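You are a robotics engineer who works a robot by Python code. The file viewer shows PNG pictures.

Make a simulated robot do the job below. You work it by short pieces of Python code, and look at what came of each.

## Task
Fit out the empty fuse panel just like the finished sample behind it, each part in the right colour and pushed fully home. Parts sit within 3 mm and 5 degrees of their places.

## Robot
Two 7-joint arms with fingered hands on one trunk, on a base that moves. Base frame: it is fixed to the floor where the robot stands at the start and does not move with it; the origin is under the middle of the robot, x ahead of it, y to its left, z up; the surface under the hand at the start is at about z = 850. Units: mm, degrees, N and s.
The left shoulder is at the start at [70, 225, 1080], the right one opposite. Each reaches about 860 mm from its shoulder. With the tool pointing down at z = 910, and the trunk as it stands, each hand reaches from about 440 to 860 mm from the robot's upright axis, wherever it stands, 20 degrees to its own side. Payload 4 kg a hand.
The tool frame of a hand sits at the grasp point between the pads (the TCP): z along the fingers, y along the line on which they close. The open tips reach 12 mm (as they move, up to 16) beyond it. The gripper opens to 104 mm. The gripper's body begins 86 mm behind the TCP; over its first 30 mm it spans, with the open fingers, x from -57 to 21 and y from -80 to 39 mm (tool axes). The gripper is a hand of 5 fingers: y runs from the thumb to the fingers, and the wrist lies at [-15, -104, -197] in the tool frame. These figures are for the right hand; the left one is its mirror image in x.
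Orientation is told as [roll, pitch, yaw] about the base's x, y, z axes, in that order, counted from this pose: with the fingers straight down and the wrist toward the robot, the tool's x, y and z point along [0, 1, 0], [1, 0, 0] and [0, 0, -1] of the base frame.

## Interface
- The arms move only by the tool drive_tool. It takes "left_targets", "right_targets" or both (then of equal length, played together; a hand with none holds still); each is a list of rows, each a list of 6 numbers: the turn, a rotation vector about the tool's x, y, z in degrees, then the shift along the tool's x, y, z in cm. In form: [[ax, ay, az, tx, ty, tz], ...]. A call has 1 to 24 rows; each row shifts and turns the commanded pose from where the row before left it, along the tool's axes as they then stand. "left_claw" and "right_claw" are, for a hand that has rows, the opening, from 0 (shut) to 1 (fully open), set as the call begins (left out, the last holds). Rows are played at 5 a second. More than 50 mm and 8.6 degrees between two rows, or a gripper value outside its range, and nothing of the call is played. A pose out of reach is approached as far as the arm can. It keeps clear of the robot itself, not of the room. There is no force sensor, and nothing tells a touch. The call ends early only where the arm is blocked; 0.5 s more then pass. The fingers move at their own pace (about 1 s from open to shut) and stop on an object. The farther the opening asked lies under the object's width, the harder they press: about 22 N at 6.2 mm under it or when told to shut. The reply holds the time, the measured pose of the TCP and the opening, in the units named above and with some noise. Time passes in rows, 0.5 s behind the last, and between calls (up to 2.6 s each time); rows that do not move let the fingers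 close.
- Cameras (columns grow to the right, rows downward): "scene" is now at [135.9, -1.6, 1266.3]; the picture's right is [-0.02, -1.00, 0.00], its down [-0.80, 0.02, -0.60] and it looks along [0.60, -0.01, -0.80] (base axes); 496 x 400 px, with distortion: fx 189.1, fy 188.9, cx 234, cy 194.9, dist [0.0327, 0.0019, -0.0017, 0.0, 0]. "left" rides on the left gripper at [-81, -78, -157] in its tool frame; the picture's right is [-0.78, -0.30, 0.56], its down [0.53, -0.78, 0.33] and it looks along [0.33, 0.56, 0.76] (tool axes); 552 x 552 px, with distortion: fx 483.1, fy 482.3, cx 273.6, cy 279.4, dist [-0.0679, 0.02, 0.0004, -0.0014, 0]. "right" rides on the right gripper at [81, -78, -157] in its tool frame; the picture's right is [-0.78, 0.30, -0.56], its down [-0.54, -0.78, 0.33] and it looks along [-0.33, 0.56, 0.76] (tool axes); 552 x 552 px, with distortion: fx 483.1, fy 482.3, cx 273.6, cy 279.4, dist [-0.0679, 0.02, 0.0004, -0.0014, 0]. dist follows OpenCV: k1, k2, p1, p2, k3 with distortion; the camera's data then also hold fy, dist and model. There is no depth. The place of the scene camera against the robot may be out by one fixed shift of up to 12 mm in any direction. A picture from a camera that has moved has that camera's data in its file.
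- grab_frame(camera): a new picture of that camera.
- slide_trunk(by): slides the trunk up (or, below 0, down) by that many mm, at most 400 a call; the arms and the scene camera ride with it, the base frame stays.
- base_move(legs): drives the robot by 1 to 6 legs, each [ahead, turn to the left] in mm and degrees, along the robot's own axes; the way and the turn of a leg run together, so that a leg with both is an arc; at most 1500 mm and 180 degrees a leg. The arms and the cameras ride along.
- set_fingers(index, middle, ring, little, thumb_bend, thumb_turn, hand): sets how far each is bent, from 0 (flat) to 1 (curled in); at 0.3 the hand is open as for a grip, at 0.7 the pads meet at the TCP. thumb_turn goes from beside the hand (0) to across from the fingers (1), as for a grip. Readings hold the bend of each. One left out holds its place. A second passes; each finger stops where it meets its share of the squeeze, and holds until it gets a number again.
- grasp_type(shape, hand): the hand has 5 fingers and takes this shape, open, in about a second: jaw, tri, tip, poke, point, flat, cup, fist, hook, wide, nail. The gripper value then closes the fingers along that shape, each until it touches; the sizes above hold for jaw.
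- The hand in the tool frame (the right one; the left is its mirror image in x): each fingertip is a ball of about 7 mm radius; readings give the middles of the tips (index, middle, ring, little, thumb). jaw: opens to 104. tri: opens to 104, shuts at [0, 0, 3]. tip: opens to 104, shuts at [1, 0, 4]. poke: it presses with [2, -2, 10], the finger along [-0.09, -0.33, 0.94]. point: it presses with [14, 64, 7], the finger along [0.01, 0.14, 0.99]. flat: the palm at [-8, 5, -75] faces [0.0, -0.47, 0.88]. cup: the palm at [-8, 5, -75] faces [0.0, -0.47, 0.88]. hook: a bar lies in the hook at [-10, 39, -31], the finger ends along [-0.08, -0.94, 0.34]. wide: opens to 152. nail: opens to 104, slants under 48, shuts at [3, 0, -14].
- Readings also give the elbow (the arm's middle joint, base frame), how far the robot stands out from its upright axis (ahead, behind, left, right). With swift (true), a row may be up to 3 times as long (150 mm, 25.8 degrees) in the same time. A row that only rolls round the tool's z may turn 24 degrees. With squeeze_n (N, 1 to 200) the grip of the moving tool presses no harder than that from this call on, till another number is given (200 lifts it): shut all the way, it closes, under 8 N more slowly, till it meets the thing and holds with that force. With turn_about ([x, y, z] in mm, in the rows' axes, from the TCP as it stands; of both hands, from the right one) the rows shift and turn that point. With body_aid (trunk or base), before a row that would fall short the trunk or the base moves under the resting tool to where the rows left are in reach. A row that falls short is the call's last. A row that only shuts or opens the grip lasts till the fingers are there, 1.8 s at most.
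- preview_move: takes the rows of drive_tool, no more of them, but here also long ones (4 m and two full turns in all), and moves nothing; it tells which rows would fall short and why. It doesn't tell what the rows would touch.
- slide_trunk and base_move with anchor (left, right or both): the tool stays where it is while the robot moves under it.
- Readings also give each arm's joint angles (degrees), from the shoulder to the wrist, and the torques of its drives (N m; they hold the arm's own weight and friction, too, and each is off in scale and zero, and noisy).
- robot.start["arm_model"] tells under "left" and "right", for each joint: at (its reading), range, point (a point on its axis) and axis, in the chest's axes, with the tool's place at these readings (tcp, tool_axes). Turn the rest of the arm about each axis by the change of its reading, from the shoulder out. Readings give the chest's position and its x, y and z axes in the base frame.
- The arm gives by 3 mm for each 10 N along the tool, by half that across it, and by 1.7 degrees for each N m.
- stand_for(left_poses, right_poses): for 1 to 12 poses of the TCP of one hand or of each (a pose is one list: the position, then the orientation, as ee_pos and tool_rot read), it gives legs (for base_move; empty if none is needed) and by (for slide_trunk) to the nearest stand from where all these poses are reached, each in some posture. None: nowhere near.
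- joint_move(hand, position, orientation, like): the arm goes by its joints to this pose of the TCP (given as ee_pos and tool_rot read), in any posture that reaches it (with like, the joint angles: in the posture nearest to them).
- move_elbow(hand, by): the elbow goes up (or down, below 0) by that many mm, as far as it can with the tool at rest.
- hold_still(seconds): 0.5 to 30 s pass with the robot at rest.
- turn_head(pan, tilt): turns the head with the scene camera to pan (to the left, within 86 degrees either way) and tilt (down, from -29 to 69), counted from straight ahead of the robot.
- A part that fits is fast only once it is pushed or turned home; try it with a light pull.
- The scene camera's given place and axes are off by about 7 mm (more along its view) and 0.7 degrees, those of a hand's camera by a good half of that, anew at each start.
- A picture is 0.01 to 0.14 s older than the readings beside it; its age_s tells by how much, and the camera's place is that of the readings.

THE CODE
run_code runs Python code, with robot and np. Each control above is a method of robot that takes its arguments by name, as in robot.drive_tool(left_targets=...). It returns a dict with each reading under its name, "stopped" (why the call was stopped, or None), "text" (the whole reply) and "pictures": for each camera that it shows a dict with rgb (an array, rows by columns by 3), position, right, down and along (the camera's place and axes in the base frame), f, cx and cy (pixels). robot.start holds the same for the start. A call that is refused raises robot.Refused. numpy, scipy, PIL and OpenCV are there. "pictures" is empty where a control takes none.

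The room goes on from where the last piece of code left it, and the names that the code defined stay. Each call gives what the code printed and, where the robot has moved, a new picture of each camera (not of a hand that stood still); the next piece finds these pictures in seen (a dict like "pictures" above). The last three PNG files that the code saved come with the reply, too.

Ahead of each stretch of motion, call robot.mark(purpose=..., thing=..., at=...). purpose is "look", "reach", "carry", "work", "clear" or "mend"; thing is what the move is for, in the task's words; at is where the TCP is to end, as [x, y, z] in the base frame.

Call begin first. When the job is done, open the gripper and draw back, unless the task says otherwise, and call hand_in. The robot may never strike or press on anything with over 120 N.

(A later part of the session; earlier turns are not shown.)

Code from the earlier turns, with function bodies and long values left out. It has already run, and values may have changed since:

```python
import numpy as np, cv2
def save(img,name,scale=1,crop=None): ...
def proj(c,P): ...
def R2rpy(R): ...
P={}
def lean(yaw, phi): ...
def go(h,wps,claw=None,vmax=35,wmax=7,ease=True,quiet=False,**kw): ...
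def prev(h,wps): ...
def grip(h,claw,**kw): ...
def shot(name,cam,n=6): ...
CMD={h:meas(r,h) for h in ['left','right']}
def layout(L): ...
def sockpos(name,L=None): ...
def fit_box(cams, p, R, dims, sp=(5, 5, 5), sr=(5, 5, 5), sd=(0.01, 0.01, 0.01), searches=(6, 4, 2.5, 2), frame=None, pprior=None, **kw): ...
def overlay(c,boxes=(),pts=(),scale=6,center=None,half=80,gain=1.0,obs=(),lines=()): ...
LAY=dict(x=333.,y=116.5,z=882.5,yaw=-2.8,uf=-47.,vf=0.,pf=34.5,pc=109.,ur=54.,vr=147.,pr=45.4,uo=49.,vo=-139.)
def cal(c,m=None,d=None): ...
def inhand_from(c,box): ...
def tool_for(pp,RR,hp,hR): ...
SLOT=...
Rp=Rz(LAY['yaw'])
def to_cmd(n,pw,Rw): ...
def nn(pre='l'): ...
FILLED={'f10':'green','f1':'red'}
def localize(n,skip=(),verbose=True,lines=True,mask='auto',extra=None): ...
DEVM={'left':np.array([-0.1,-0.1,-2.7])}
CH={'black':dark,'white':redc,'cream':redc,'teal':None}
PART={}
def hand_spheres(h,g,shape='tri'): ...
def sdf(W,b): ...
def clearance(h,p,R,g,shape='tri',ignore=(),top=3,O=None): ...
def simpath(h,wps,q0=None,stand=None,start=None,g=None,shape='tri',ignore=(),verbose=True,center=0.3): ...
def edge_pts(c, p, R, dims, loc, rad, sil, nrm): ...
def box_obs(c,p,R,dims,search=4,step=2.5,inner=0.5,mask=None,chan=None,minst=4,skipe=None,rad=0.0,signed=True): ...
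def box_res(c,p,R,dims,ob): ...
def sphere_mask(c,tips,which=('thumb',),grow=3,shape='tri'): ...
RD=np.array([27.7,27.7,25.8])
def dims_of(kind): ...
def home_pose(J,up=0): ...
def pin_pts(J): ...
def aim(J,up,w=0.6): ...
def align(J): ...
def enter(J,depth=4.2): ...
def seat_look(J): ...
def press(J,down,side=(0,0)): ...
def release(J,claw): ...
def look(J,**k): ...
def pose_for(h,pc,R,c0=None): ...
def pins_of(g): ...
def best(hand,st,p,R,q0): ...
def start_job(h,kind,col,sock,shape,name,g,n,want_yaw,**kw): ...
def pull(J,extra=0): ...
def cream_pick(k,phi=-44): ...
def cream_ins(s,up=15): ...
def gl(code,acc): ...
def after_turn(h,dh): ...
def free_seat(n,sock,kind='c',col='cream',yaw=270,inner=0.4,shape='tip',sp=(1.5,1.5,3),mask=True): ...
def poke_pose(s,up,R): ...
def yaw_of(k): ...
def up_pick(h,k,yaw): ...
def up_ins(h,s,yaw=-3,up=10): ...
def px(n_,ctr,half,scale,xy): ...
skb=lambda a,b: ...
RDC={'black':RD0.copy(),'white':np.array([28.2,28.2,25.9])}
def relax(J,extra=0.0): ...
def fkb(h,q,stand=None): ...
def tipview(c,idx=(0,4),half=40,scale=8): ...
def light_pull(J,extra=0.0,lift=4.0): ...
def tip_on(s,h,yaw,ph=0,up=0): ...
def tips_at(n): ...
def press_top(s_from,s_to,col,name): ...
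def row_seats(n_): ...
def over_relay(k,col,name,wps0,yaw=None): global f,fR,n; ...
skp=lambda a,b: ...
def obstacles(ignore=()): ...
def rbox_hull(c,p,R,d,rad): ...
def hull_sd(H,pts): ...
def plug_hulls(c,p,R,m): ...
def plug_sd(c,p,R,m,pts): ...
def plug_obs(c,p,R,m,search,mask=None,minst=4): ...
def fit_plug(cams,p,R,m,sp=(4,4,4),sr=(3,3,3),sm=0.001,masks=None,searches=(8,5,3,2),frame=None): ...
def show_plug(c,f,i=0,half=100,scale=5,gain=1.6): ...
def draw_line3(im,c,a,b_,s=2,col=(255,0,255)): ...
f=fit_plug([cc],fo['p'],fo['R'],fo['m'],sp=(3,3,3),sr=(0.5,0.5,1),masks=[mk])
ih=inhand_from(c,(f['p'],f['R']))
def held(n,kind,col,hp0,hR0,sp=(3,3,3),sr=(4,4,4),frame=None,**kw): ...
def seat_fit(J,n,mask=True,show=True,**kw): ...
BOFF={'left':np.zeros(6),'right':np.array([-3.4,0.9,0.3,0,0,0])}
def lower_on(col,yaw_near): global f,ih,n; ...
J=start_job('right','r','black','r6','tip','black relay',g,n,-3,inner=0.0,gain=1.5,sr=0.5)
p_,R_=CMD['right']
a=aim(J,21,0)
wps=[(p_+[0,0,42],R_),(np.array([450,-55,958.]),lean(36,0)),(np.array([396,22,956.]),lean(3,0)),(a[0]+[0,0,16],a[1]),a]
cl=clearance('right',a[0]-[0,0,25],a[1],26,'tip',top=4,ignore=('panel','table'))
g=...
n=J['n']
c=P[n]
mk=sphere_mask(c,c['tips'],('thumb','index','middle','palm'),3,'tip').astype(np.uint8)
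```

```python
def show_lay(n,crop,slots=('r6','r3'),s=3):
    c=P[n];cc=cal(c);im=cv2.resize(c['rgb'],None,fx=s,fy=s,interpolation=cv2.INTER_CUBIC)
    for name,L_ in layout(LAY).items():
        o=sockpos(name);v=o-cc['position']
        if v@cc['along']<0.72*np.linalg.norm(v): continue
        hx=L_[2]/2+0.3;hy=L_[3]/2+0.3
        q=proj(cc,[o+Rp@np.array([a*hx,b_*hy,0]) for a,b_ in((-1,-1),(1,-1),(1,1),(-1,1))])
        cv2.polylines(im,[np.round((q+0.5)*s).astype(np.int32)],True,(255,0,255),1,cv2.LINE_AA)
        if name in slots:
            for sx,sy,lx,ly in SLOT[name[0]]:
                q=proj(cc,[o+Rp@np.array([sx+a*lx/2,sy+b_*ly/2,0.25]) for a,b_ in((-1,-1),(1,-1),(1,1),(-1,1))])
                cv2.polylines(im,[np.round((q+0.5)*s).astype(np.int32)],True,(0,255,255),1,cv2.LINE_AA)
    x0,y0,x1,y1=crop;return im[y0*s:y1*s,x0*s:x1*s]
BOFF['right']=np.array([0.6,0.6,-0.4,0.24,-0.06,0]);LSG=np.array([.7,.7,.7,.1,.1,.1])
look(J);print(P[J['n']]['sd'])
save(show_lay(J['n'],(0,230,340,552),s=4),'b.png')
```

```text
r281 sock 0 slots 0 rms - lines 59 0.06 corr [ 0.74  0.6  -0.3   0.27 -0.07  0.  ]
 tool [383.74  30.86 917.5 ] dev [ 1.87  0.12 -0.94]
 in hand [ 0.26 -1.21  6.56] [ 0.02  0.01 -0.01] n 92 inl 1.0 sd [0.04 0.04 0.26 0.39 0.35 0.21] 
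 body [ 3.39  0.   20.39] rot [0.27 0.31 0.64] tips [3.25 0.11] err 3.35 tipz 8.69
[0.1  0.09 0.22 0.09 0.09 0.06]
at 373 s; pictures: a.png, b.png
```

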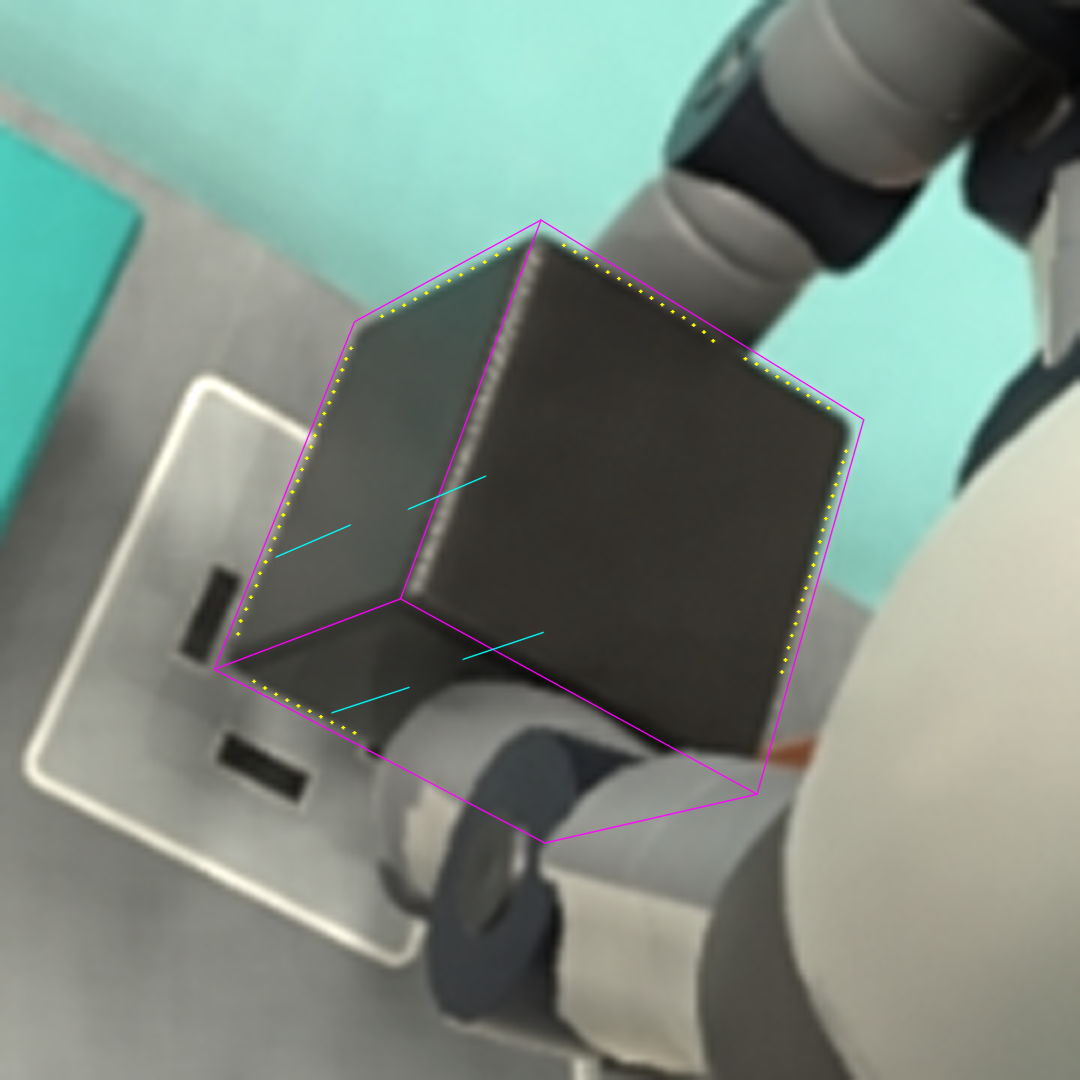

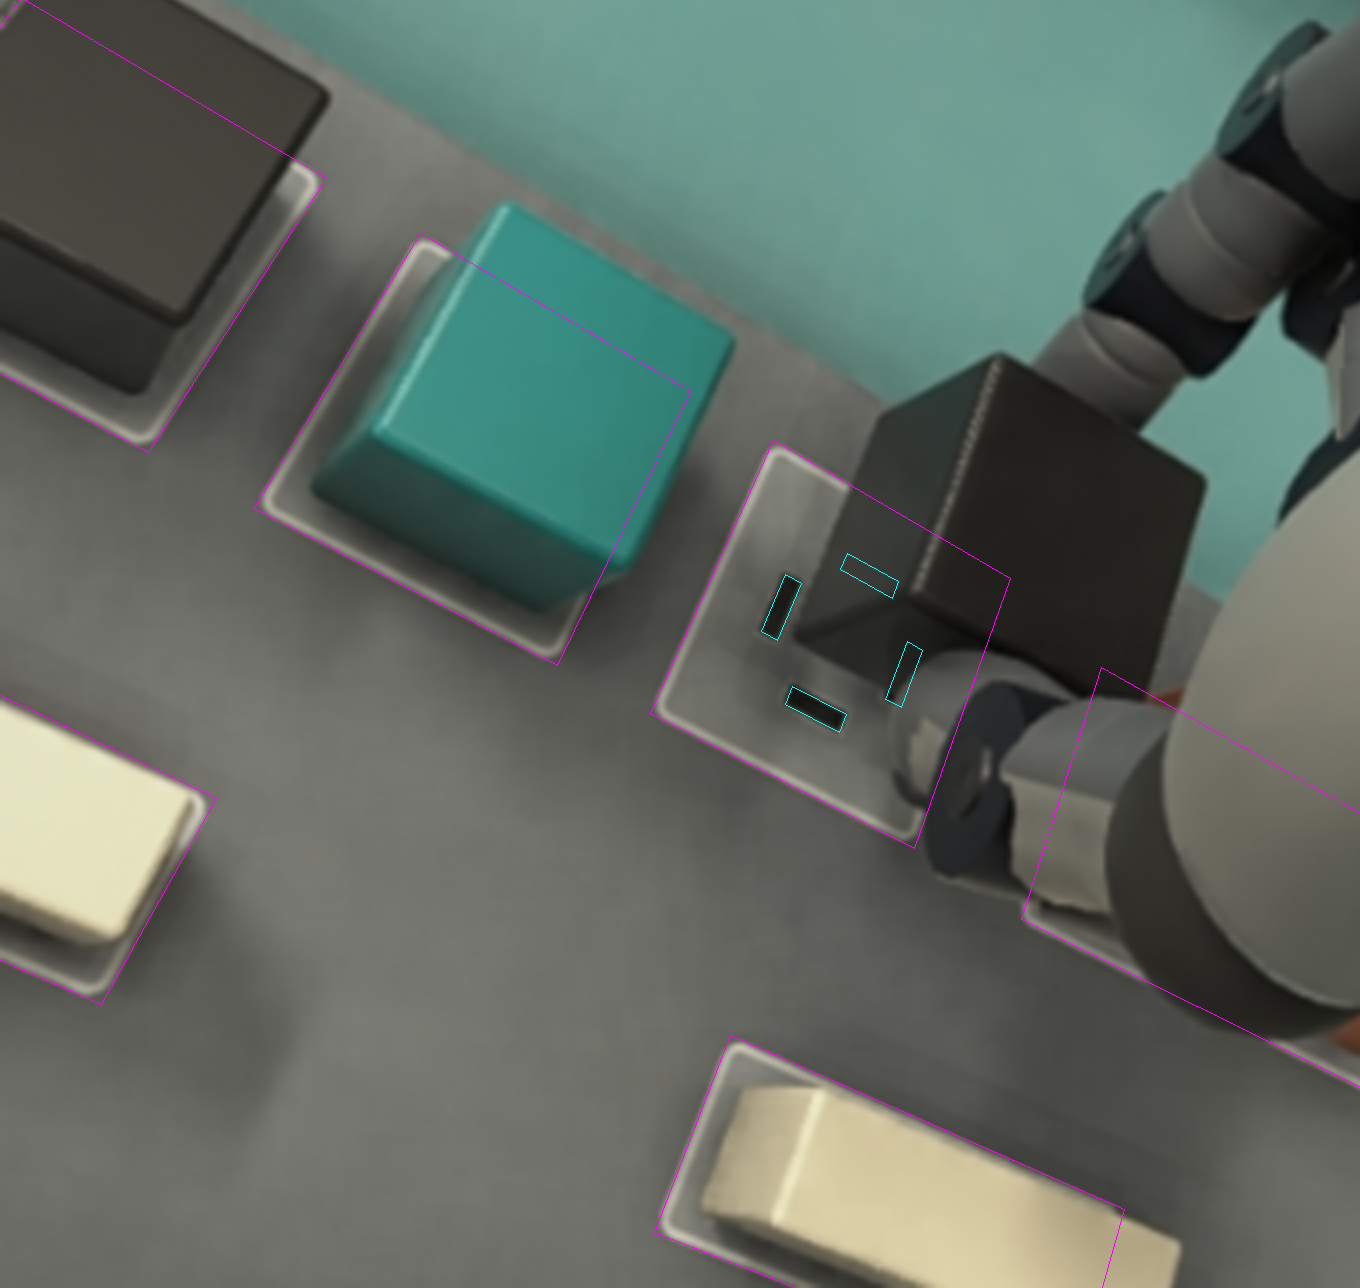

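```python
DEVM['right']=np.array([1.9,0.2,-0.5])
robot.mark(purpose='work',thing='black relay',at=list(tool_for(*home_pose(J),J['hp'],J['hR'])[0]))
align(J)
if J['err']<0.6: enter(J)
```

```text
r282 sock 0 slots 0 rms - lines 50 0.07 corr [ 0.42  0.59 -0.78  0.25 -0.07  0.  ]
 tool [381.24  31.24 910.53] dev [ 2.81  0.33 -0.35]
 in hand [ 0.3  -0.74  6.69] [-0.35  0.09  1.63] n 90 inl 0.91 sd [0.04 0.06 0.29 0.43 0.36 0.27] 
 body [ 1.36  0.29 13.3 ] rot [ 0.27 -0.06 -1.42] tips [1.38 0.4 ] err 1.59 tipz 1.6
r283 sock 0 slots 0 rms - lines 49 0.08 corr [ 0.43  0.57 -0.75  0.25 -0.08 -0.02]
 tool [380.29  30.37 910.16] dev [ 2.85 -0.42 -0.49]
 in hand [ 0.33 -0.8   6.65] [ 0.15 -0.2   0.47] n 81 inl 1.0 sd [0.04 0.05 0.28 0.41 0.34 0.25] 
 body [ 0.37 -0.67 12.97] rot [-0.43  0.31 -0.97] tips [ 0.24 -0.87] err 1.01 tipz 1.27
r284 sock 0 slots 0 rms - lines 49 0.06 corr [ 0.26 -0.53 -0.65  0.24 -0.07 -0.01]
 tool [380.1   30.95 910.13] dev [ 2.64 -0.25 -0.56]
 in hand [ 0.38 -0.82  6.6 ] [ 0.09 -0.07  0.32] n 83 inl 0.94 sd [0.04 0.05 0.29 0.41 0.34 0.25] 
 body [ 0.19 -0.02 12.98] rot [-0.06 -0.27 -0.2 ] tips [ 0.31 -0.04] err 0.34 tipz 1.28
 F [-1.2  -0.55  5.54]
r285 sock 0 slots 0 rms - lines 38 0.08 corr [ 1.07  1.08 -1.14  0.25 -0.05  0.06]
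 tool [380.37  31.88 906.27] dev [2.77 0.84 1.09]
 in hand [-0.08 -0.95  6.4 ] [ 0.44 -0.46 -0.77] n 89 inl 0.99 sd [0.04 0.05 0.28 0.41 0.35 0.25] 
 body [0.26 0.46 9.32] rot [-0.51  0.49  1.02] tips [0.07 0.23] err 0.38 tipz -2.38
 lag 1.65
at 375 s; pictures: scene, right, a.png
```

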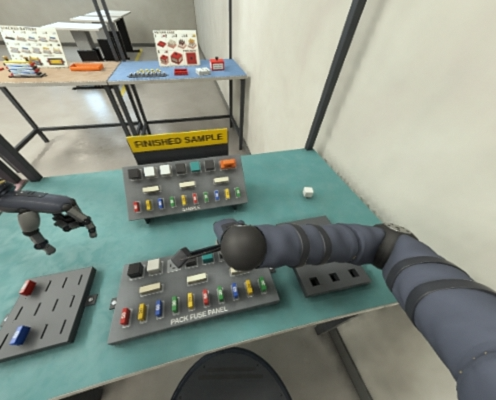

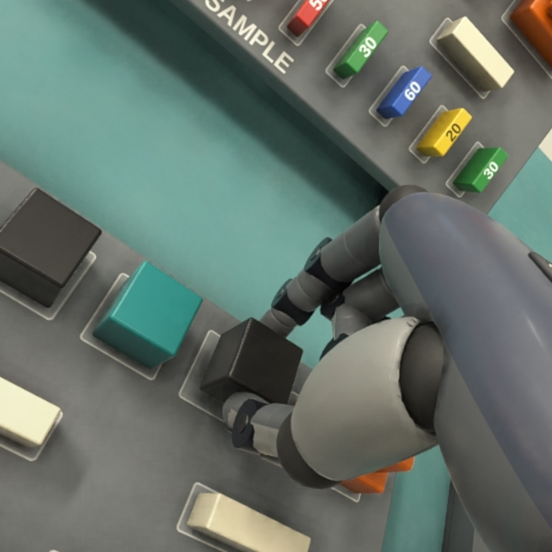

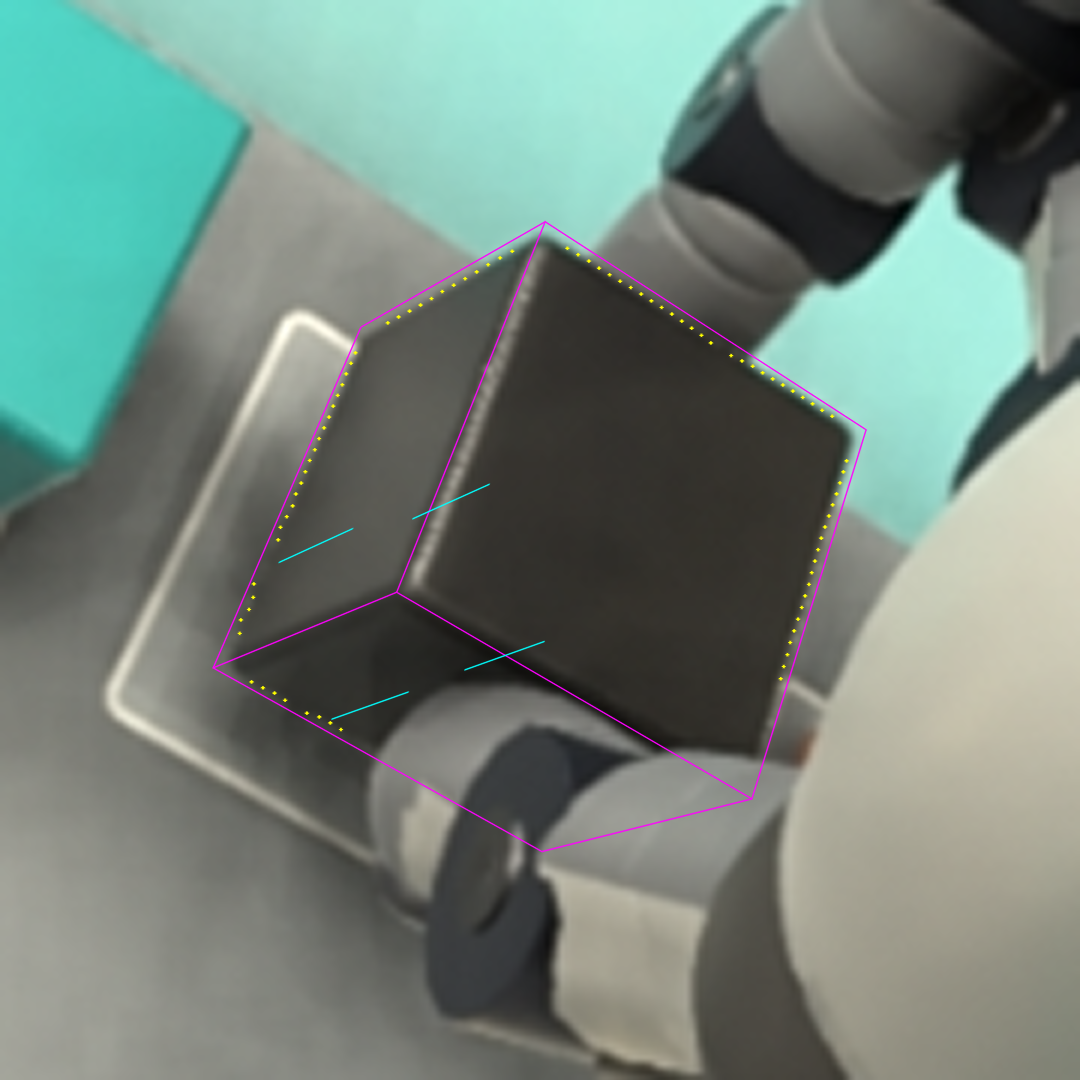

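```python
press(J,26.5)
print(J['gap'],J['F'])
if J['gap']<0.6 and J['F'][2]>26:
    dg=light_pull(J,0.0,4.6)
    if dg<0.45:
        J['zt']+=0.3
        via=release(J,0.39)
        over_relay('w1','white','white relay',[via,(np.array([405,15,952.]),lean(-4,0)),(np.array([525,-280,948.]),lean(-15,0))],-16.7)
```

```text
F [-4.34 -6.25 32.61] open 23.8
r286 sock 0 slots 0 rms - lines 41 0.05 corr [ 0.78  0.93 -1.    0.27 -0.06  0.02]
 tool [380.54  30.53 893.94] dev [ 2.94 -0.51 15.26]
 seat [ 0.08  0.19 -0.19] [-0.24  0.45  1.28] 96 1.0 in hand [ 0.99 -1.36  3.58]
-0.19323822153035053 [-4.34 -6.25 32.61]
 pull F [ 2.2  -2.74 -4.  ]
r287 sock 0 slots 0 rms - lines 42 0.07 corr [ 0.73  1.06 -0.6   0.27 -0.06  0.03]
 tool [380.59  30.13 896.06] dev [ 2.99 -0.91 -3.05]
 seat [ 0.15  0.2  -0.25] [-0.41  0.6   1.14] 101 1.0 in hand [ 1.43 -1.3   5.76]
 gap -0.19 -> -0.25
  err 0.0 margin 12 q [  60.   20.  -78.  129.   29. -103.   79.] elb [ 242. -279. 1030.] cam 107
  err 0.0 margin 11 q [  64.   21.  -73.  126.   35. -104.   77.] elb [ 252. -284. 1053.] cam 107
  err 0.0 margin 14 q [ 66.  50. -64.  99.  49. -73.  47.] elb [ 144. -404. 1102.] cam 107
  err 0.0 margin 45 q [ 64.  50. -64.  88.  50. -66.  41.] elb [ 144. -402. 1095.] cam 107
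  hand (6.0, 'r6', 'index0') arm (45.5, 'wall')
t=382.5 right pos [ 548.5 -331.7  917.9] rot [0.1, -0.2, -16.5] dev [ 3.  -1.  -0.9] rdev [ 0.  -0.2  0.2] open 39.6 q [62.8, 48.6, -61.5, 87.3, 49.5, -66.3, 39.2] elb [144.6, -400.1, 1089.1] chestz 1186.5 stopped None
r288
[ 544.   -329.75  876.37] -18.182881326737945 141 1.0 [0.11 0.18 0.38 0.26 0.24 0.29]
at 382 s; pictures: scene, right, a.png, b.png
```

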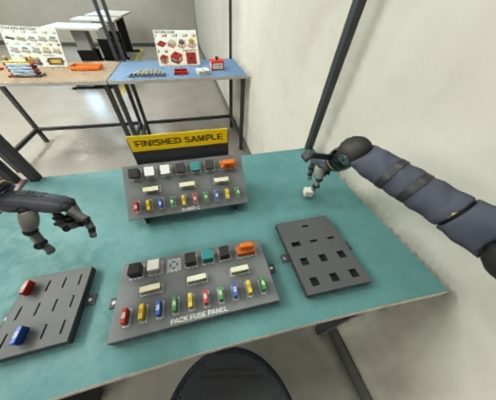

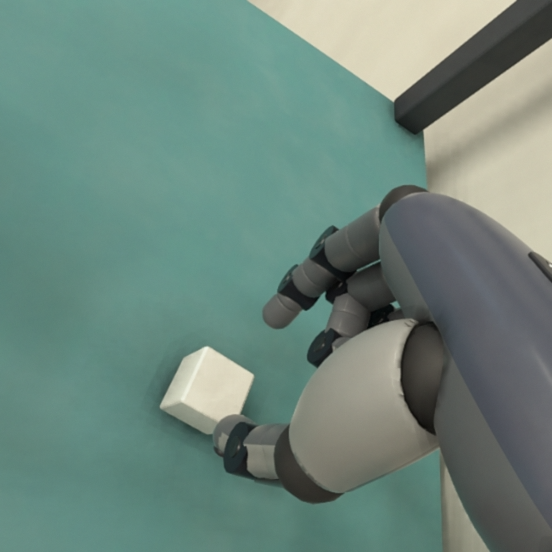

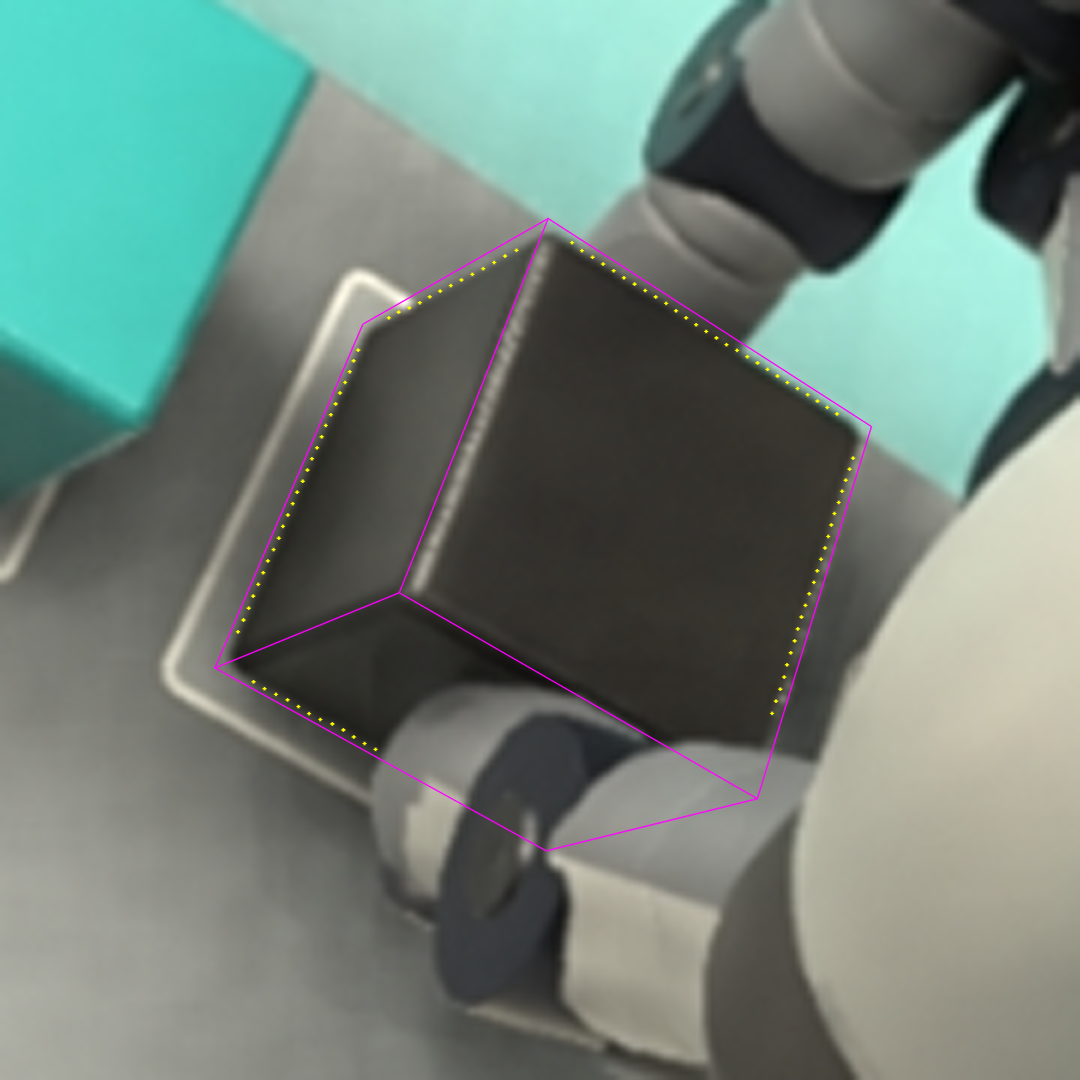

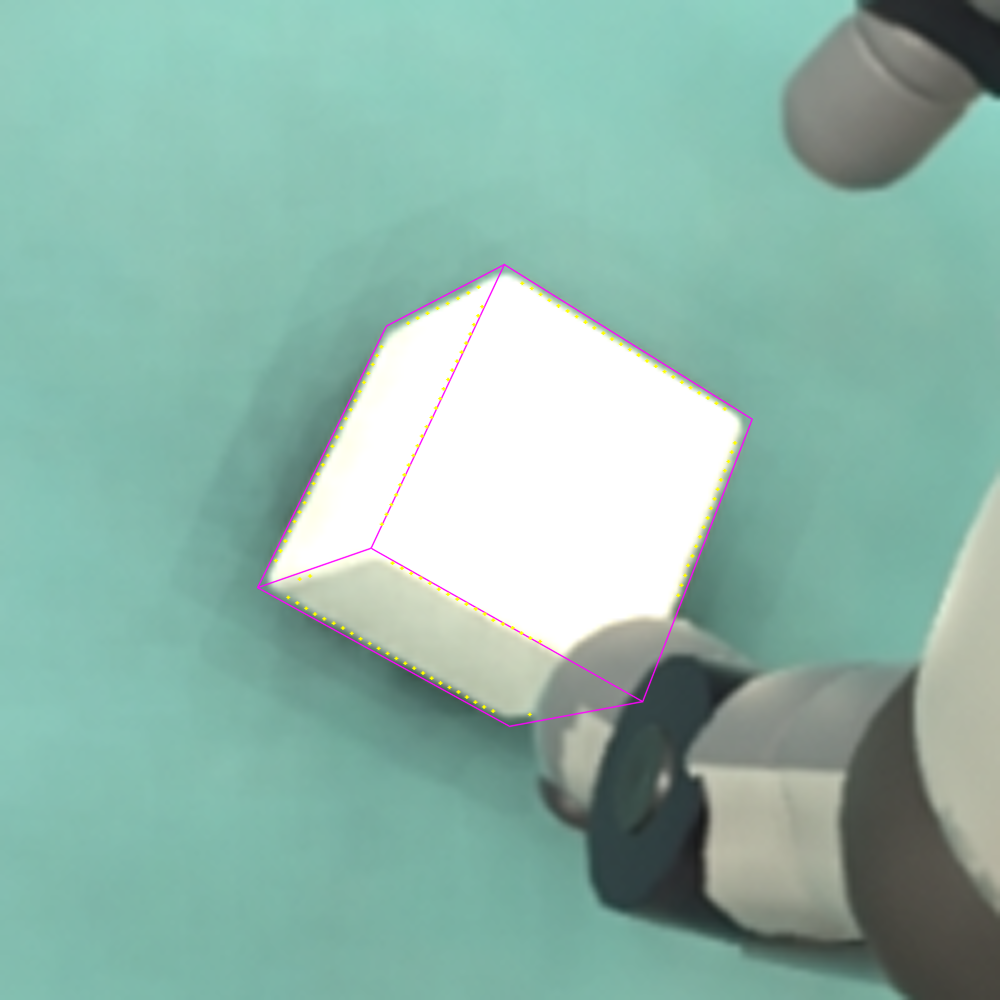

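```python
lower_on('white',-18)
g=dict(p=ih[0]*[1,0,1]+[0,-1.0,0],R=ih[1])
J=start_job('right','r','white','r3','tip','white relay',g,n,-3,inner=0.15,gain=1.15,sr=0.5)
DEVM['right']=np.array([2.3,-0.2,-0.6])
p_,R_=CMD['right'];a=aim(J,21,0);print(a[0],R2rpy(a[1]))
wps=[(p_+[0,0,45],R_),(np.array([505,-230,968.]),lean(-13,0)),(np.array([405,105,968.]),lean(-4,0)),(a[0]+[0,0,30],a[1]),a]
simpath('right',wps+[(a[0]-[0,0,35],a[1])],g=21,shape='tip',ignore=('w1','panel','table'))
print(clearance('right',a[0]-[0,0,25],a[1],26,'tip',top=4,ignore=('panel','table')))
print(prev('right',wps))
def hands_gap(pr,Rr_,g=26):
    A=hand_spheres('right',g,'tip')[0];B=hand_spheres('left',38,'tip')[0];pl,Rl_=CMD['left']
    a_=pr+A[:,:3]@Rr_.T;b_=pl+B[:,:3]@Rl_.T
    return (np.linalg.norm(a_[:,None]-b_[None],axis=2)-A[:,3:4]-B[None,:,3]).min()
print(hands_gap(*a),hands_gap(*wps[-2]))
```

```text
[ 544.01 -329.74  876.38] -18.252158440267397
t=383.7 right pos [ 544.5 -329.2  882.7] rot [0.0, -0.1, -18.2] dev [ 3.1 -0.1 -0.7] rdev [-0.  -0.2  0.3] open 39.6 q [59.0, 48.1, -62.3, 87.1, 45.4, -63.7, 42.9] elb [138.1, -397.3, 1073.2] chestz 1186.5 stopped None
r289 [[-0.3, 26.9, 3.7], [-8.5, -4.2, -48.4], [-25.3, -6.7, -55.9], [-36.5, -9.0, -61.9], [-0.2, -28.4, 2.9]]
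[ 543.67 -329.49  876.99] 179 1.0 [0.08 0.15 0.24 0.25 0.23 0.25]
(array([-0.3 , -0.79,  5.78]), array([[ 0.  ,  1.  ,  0.01],
       [ 1.  , -0.  , -0.  ],
       [-0.  ,  0.01, -1.  ]]))
[385.42 169.58 917.93] [ 0.58  0.31 -3.46]
  err 0.0 margin 46 q [ 63.  49. -61.  90.  49. -69.  42.] elb [ 143. -402. 1091.] cam 107
  err 0.0 margin 35 q [ 65.  48. -61. 107.  48. -80.  51.] elb [ 154. -398. 1097.] cam 107
  err 0.0 margin 7 q [  70.    4.  -79.  117.   37. -108.   86.] elb [ 301. -201. 1078.] cam 107
  err 0.0 margin 6 q [  69.   -6.  -84.  110.   35. -109.   91.] elb [ 309. -142. 1074.] cam 107
  err 0.0 margin 10 q [  67.   -5.  -88.  110.   32. -105.   93.] elb [ 304. -146. 1062.] cam 107
  err 0.0 margin 12 q [  65.   -4.  -92.  108.   29. -101.   94.] elb [ 298. -150. 1049.] cam 107
  hand (12.5, 'r4', 'ring1') arm (47.0, 'wall')
[(22.2, 'r4', 'ring1'), (23.0, 'c1', 'thumb0'), (26.1, 'r2', 'index0'), (30.9, 'c2', 'thumb0')]
every row is in reach
right fingertips at the last pose, as now bent (base frame): [[415.0, 167.0, 914.0], [383.0, 160.0, 966.0], [379.0, 144.0, 974.0], [377.0, 132.0, 979.0], [359.0, 171.0, 915.0]]
131.3398603596261 129.844733956645
at 384 s; pictures: scene, right, a.png
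```

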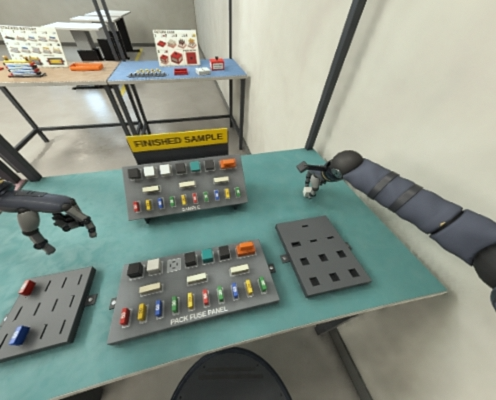

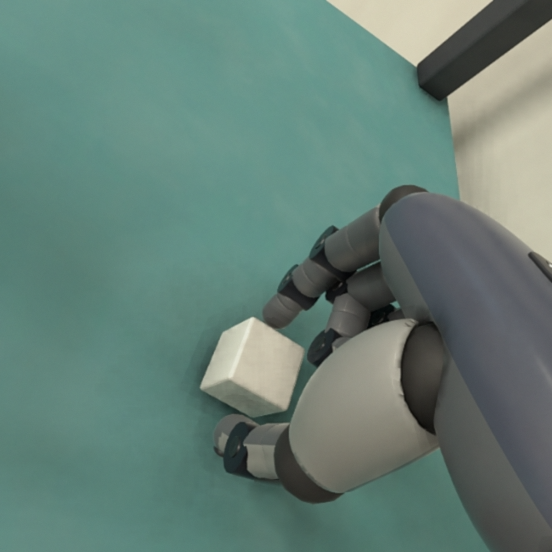

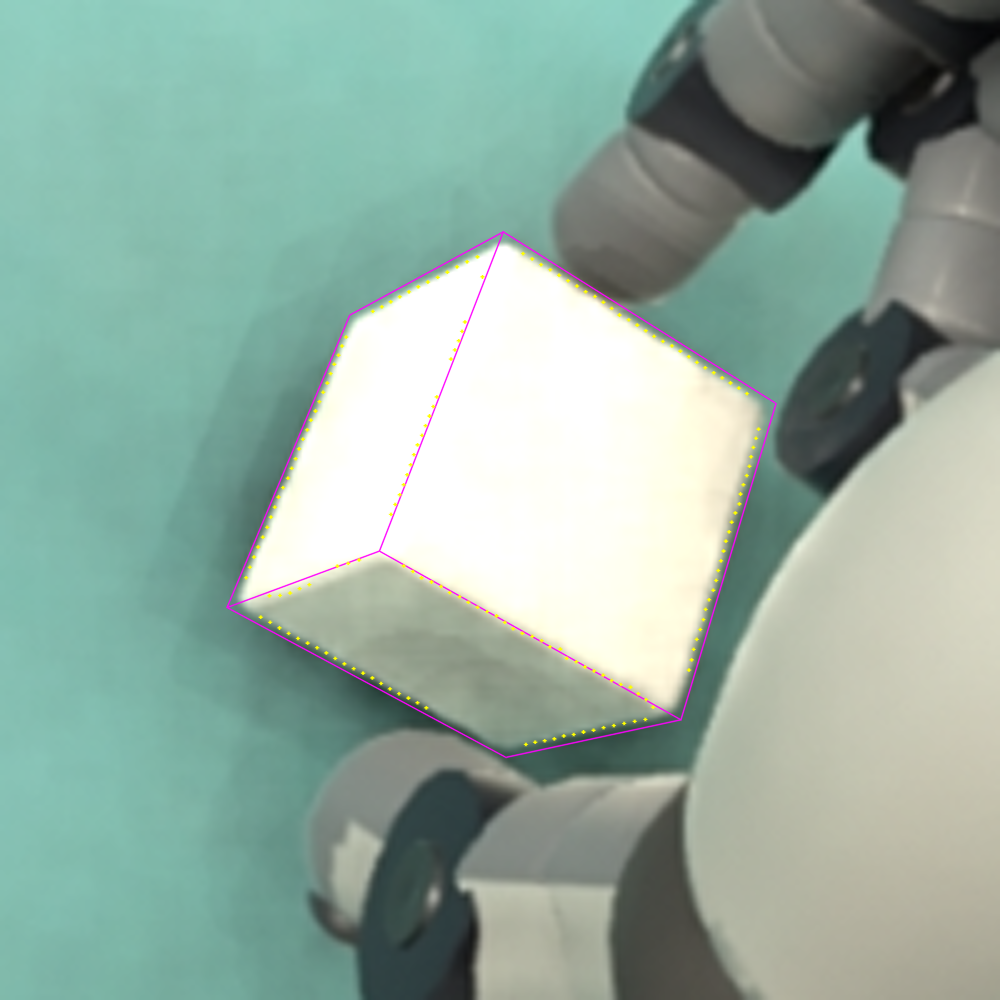

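```python
r=grip('right',0.0,squeeze_n=9);print(r['right_opening'],r['right_fingertips'])
n=nn('r');shot(n,'right')
g=held(n,'r','white',ih[0],ih[1],shape='tip',inner=0.2,sp=(1.5,1.5,0.7),sr=(1,0.5,1),minst=2.5)
J.update(hp=g['p'],hp0=g['p'].copy(),hR=g['R'],n=n)
PART['w1']['gone']=True
robot.mark(purpose='carry',thing='white relay',at=list(sockpos('r3')+[0,0,19]))
a=aim(J,21,0);wps[-1]=a;wps[-2]=(a[0]+[0,0,30],a[1])
r=go('right',wps)
LSG=np.array([1,1,1,.12,.12,.12])
look(J);print(P[J['n']]['sd'])
save(show_lay(J['n'],(0,230,340,552),s=4),'b.png')
```

```text
t=384.8 right pos [ 544.6 -329.1  882.8] rot [0.0, -0.1, -18.2] dev [ 3.2 -0.  -0.6] rdev [-0.  -0.2  0.3] open 23.9 q [59.0, 48.1, -62.3, 87.1, 45.4, -63.7, 42.9] elb [138.1, -397.3, 1073.2] chestz 1186.5 stopped None
23.9 [[-0.1, 17.8, 3.6], [-8.7, -4.1, -49.9], [-25.0, -7.6, -58.1], [-36.3, -8.4, -64.0], [0.4, -19.2, 2.6]]
 in hand [-0.62 -1.79  5.68] [ 0.51  0.21 -0.44] n 117 inl 1.0 sd [0.15 0.16 0.31 0.47 0.36 0.32] 
t=389.0 right pos [388.3 171.2 917.3] rot [0.4, -0.2, -4.0] dev [ 2.1  1.3 -0.6] rdev [ 0.  -0.  -0.1] open 23.2 q [76.5, -5.4, -93.8, 109.1, 39.9, -100.1, 100.6] elb [318.0, -148.9, 1107.0] chestz 1186.0 stopped None
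r291 sock 0 slots 0 rms - lines 61 0.07 corr [ 0.5  -0.62 -0.11  0.25 -0.04  0.05]
 tool [389.29 170.34 917.2 ] dev [ 3.11  0.48 -0.66]
 in hand [-0.2  -1.8   5.87] [-0.04  0.24  0.25] n 114 inl 0.99 sd [0.05 0.04 0.27 0.38 0.37 0.23] 
 body [ 0.75  1.18 20.76] rot [ 0.5   0.11 -0.54] tips [0.69 1.39] err 1.47 tipz 9.07
[0.12 0.07 0.24 0.08 0.11 0.05]
at 389 s; pictures: scene, right, a.png, b.png
```

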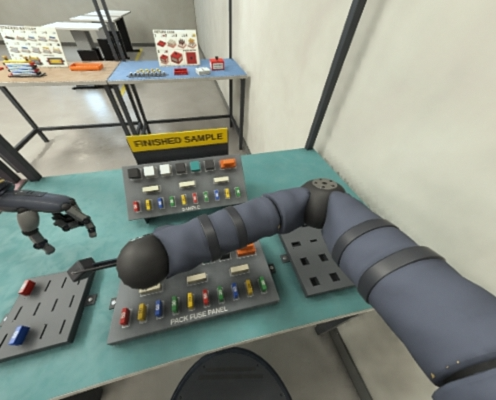

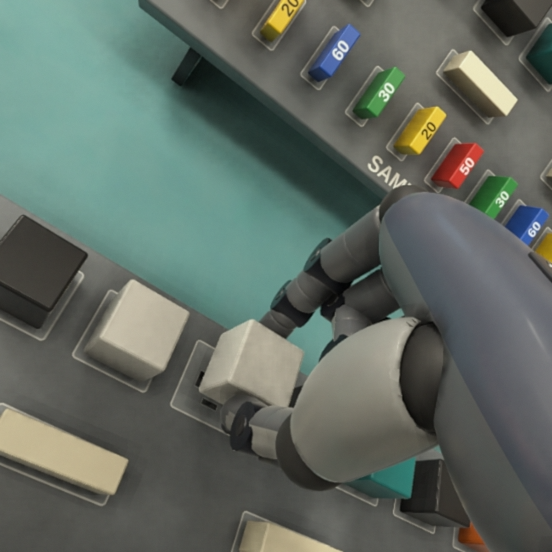

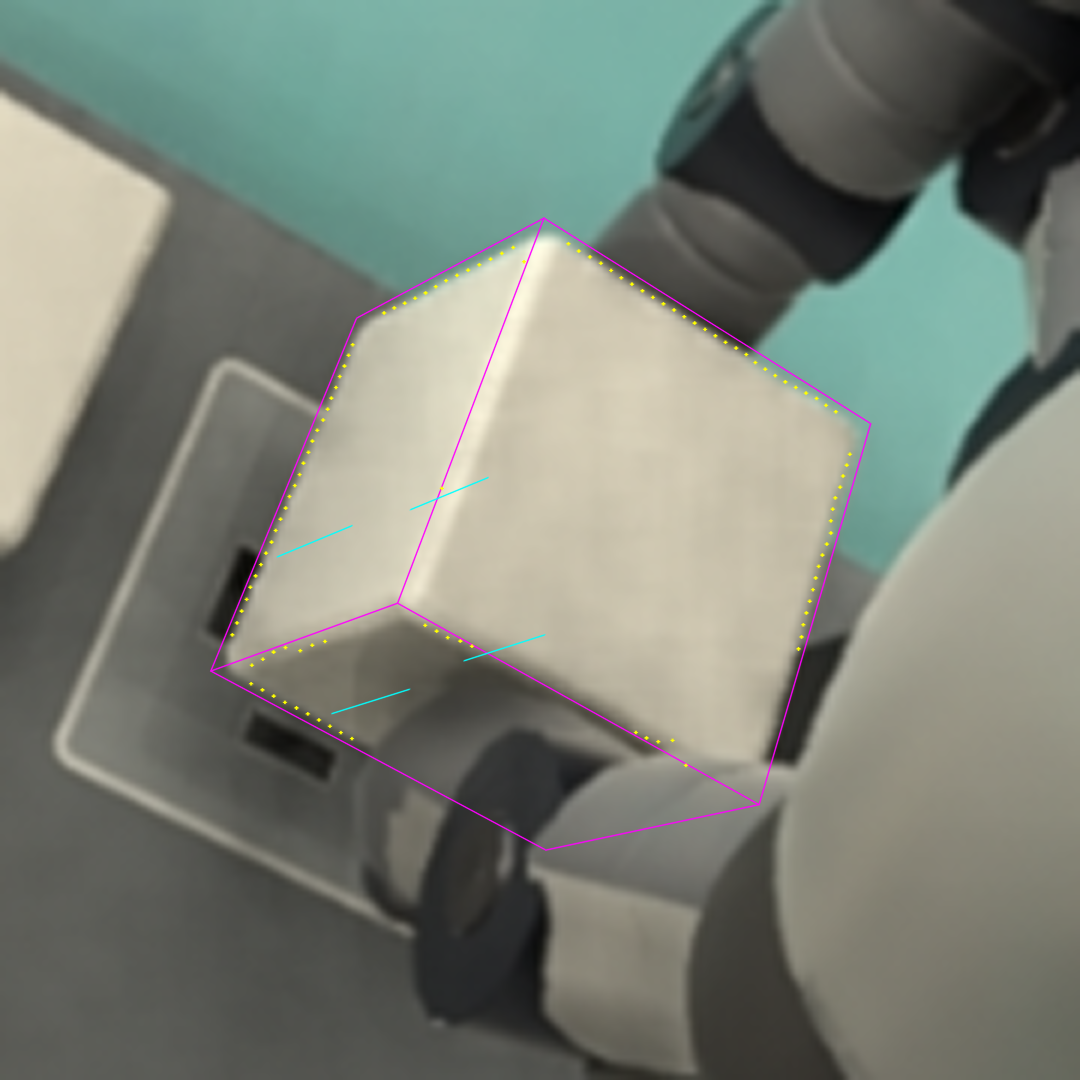

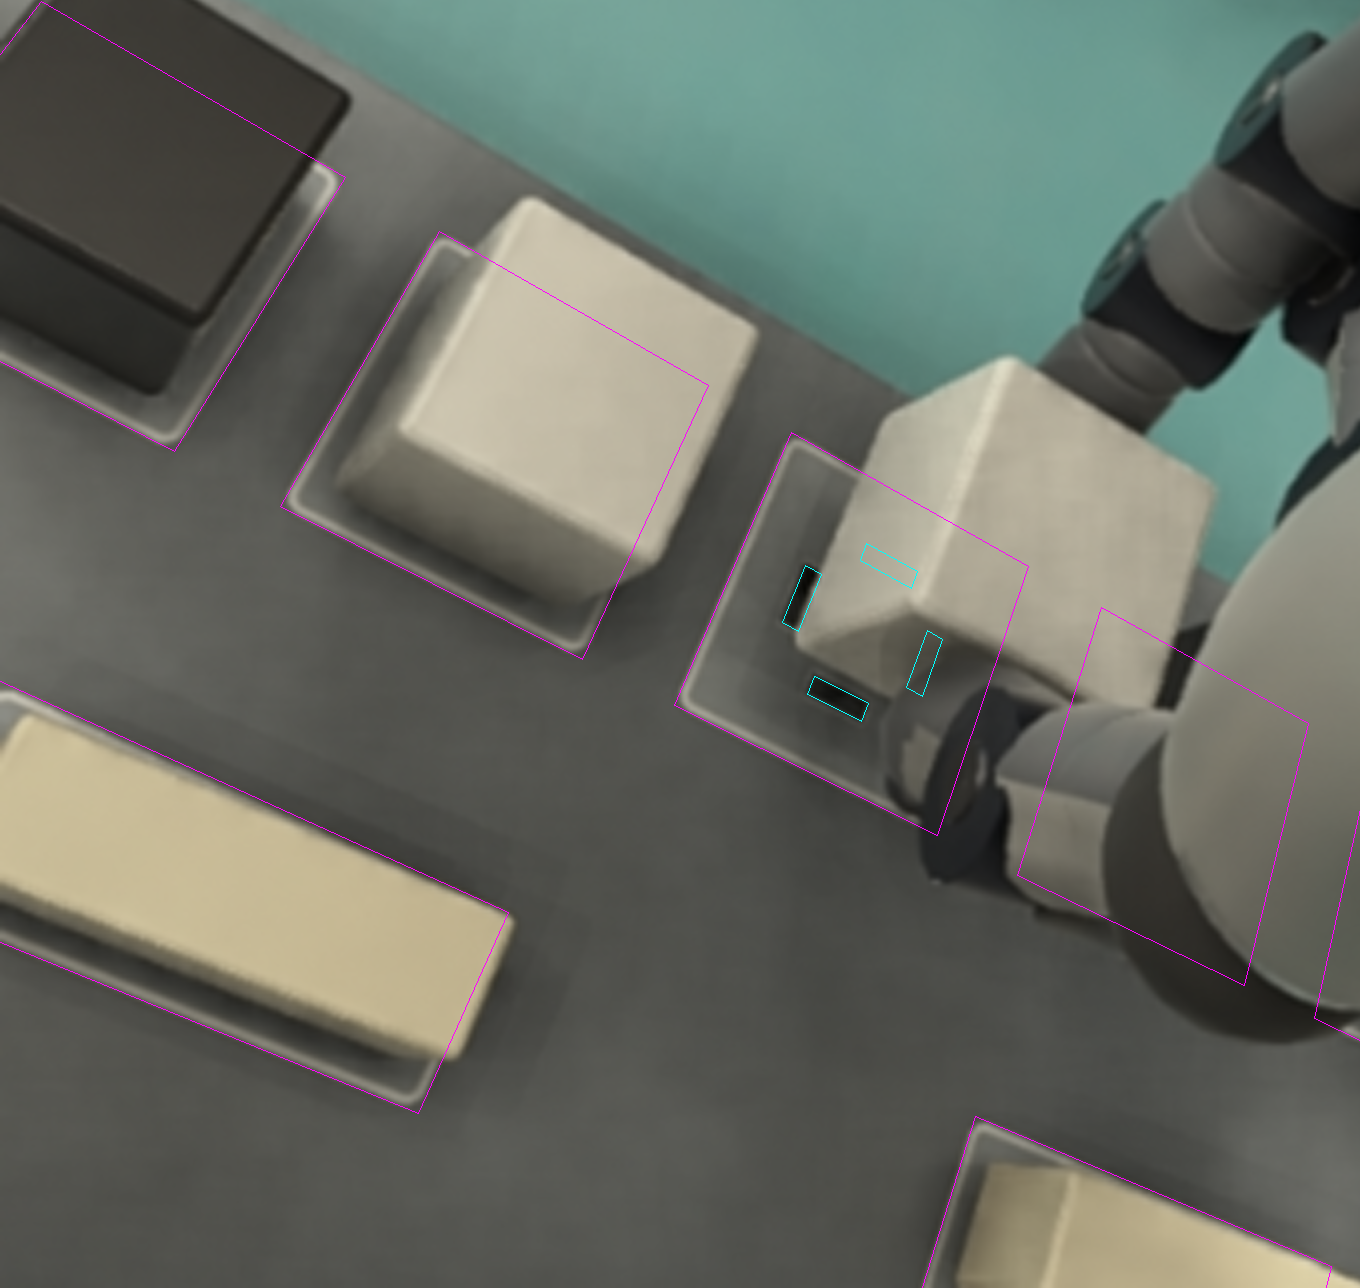

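```python
DEVM['right']=np.array([3.1,0.3,-0.5])
robot.mark(purpose='work',thing='white relay',at=[float(v) for v in tool_for(*home_pose(J),J['hp'],J['hR'])[0]])
align(J)
print('err',J['err'])
if J['err']<0.6:
    enter(J)
```

```text
r292 sock 0 slots 0 rms - lines 46 0.12 corr [ 1.15  0.16 -0.7   0.21 -0.04  0.06]
 tool [388.1  168.9  909.08] dev [ 2.73  0.03 -0.95]
 in hand [-0.1  -1.76  5.87] [-0.31  0.38  0.29] n 117 inl 1.0 sd [0.04 0.04 0.27 0.38 0.37 0.22] 
 body [-0.34 -0.31 12.65] rot [ 0.24 -0.12 -0.31] tips [-0.29 -0.21] err 0.33 tipz 0.96
err 0.3324107348842392
 F [-0.56 -0.47  3.07]
r293 sock 0 slots 0 rms - lines 45 0.09 corr [ 0.69  0.97 -0.31  0.19 -0.04  0.07]
 tool [388.67 169.34 904.7 ] dev [3.09 0.26 0.01]
 in hand [-0.2  -1.75  5.61] [ 0.01 -0.05  0.04] n 122 inl 0.98 sd [0.04 0.04 0.27 0.38 0.37 0.23] 
 body [0.21 0.02 8.53] rot [-0.17  0.01  0.12] tips [ 0.21 -0.06] err 0.23 tipz -3.17
 lag 0.96
at 391 s; pictures: scene, right, a.png
```

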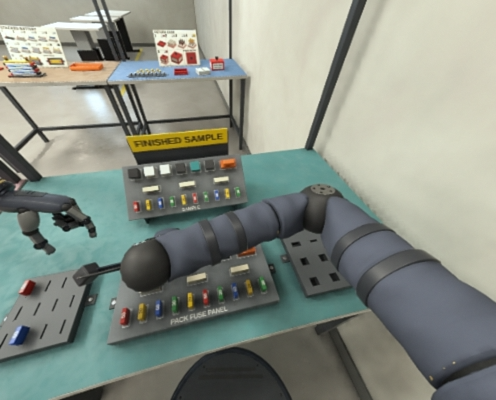

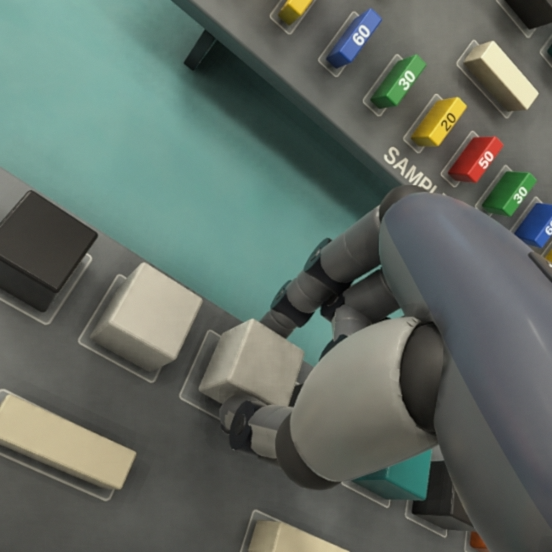

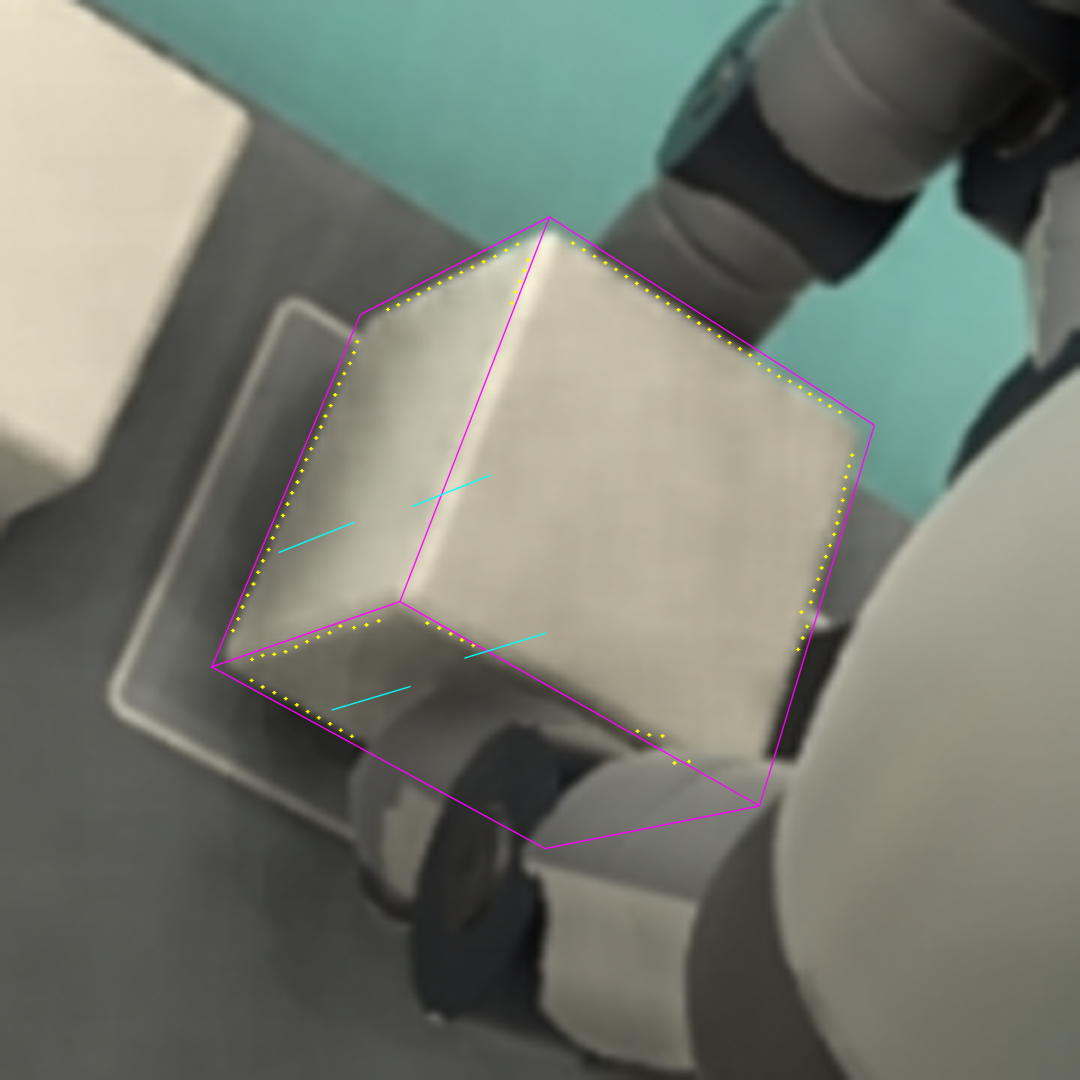

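```python
press(J,26.5)
```

```text
F [-2.02 -3.1  29.97] open 21.7
r294 sock 0 slots 0 rms - lines 41 0.08 corr [ 0.24  0.8  -0.44  0.2  -0.03  0.01]
 tool [388.13 169.78 893.06] dev [ 2.55  0.7  14.87]
 seat [0.04 0.14 0.05] [-0.22 -0.02  1.15] 114 0.99 in hand [-0.54 -1.39  2.44]
at 393 s; pictures: scene, right, a.png
```

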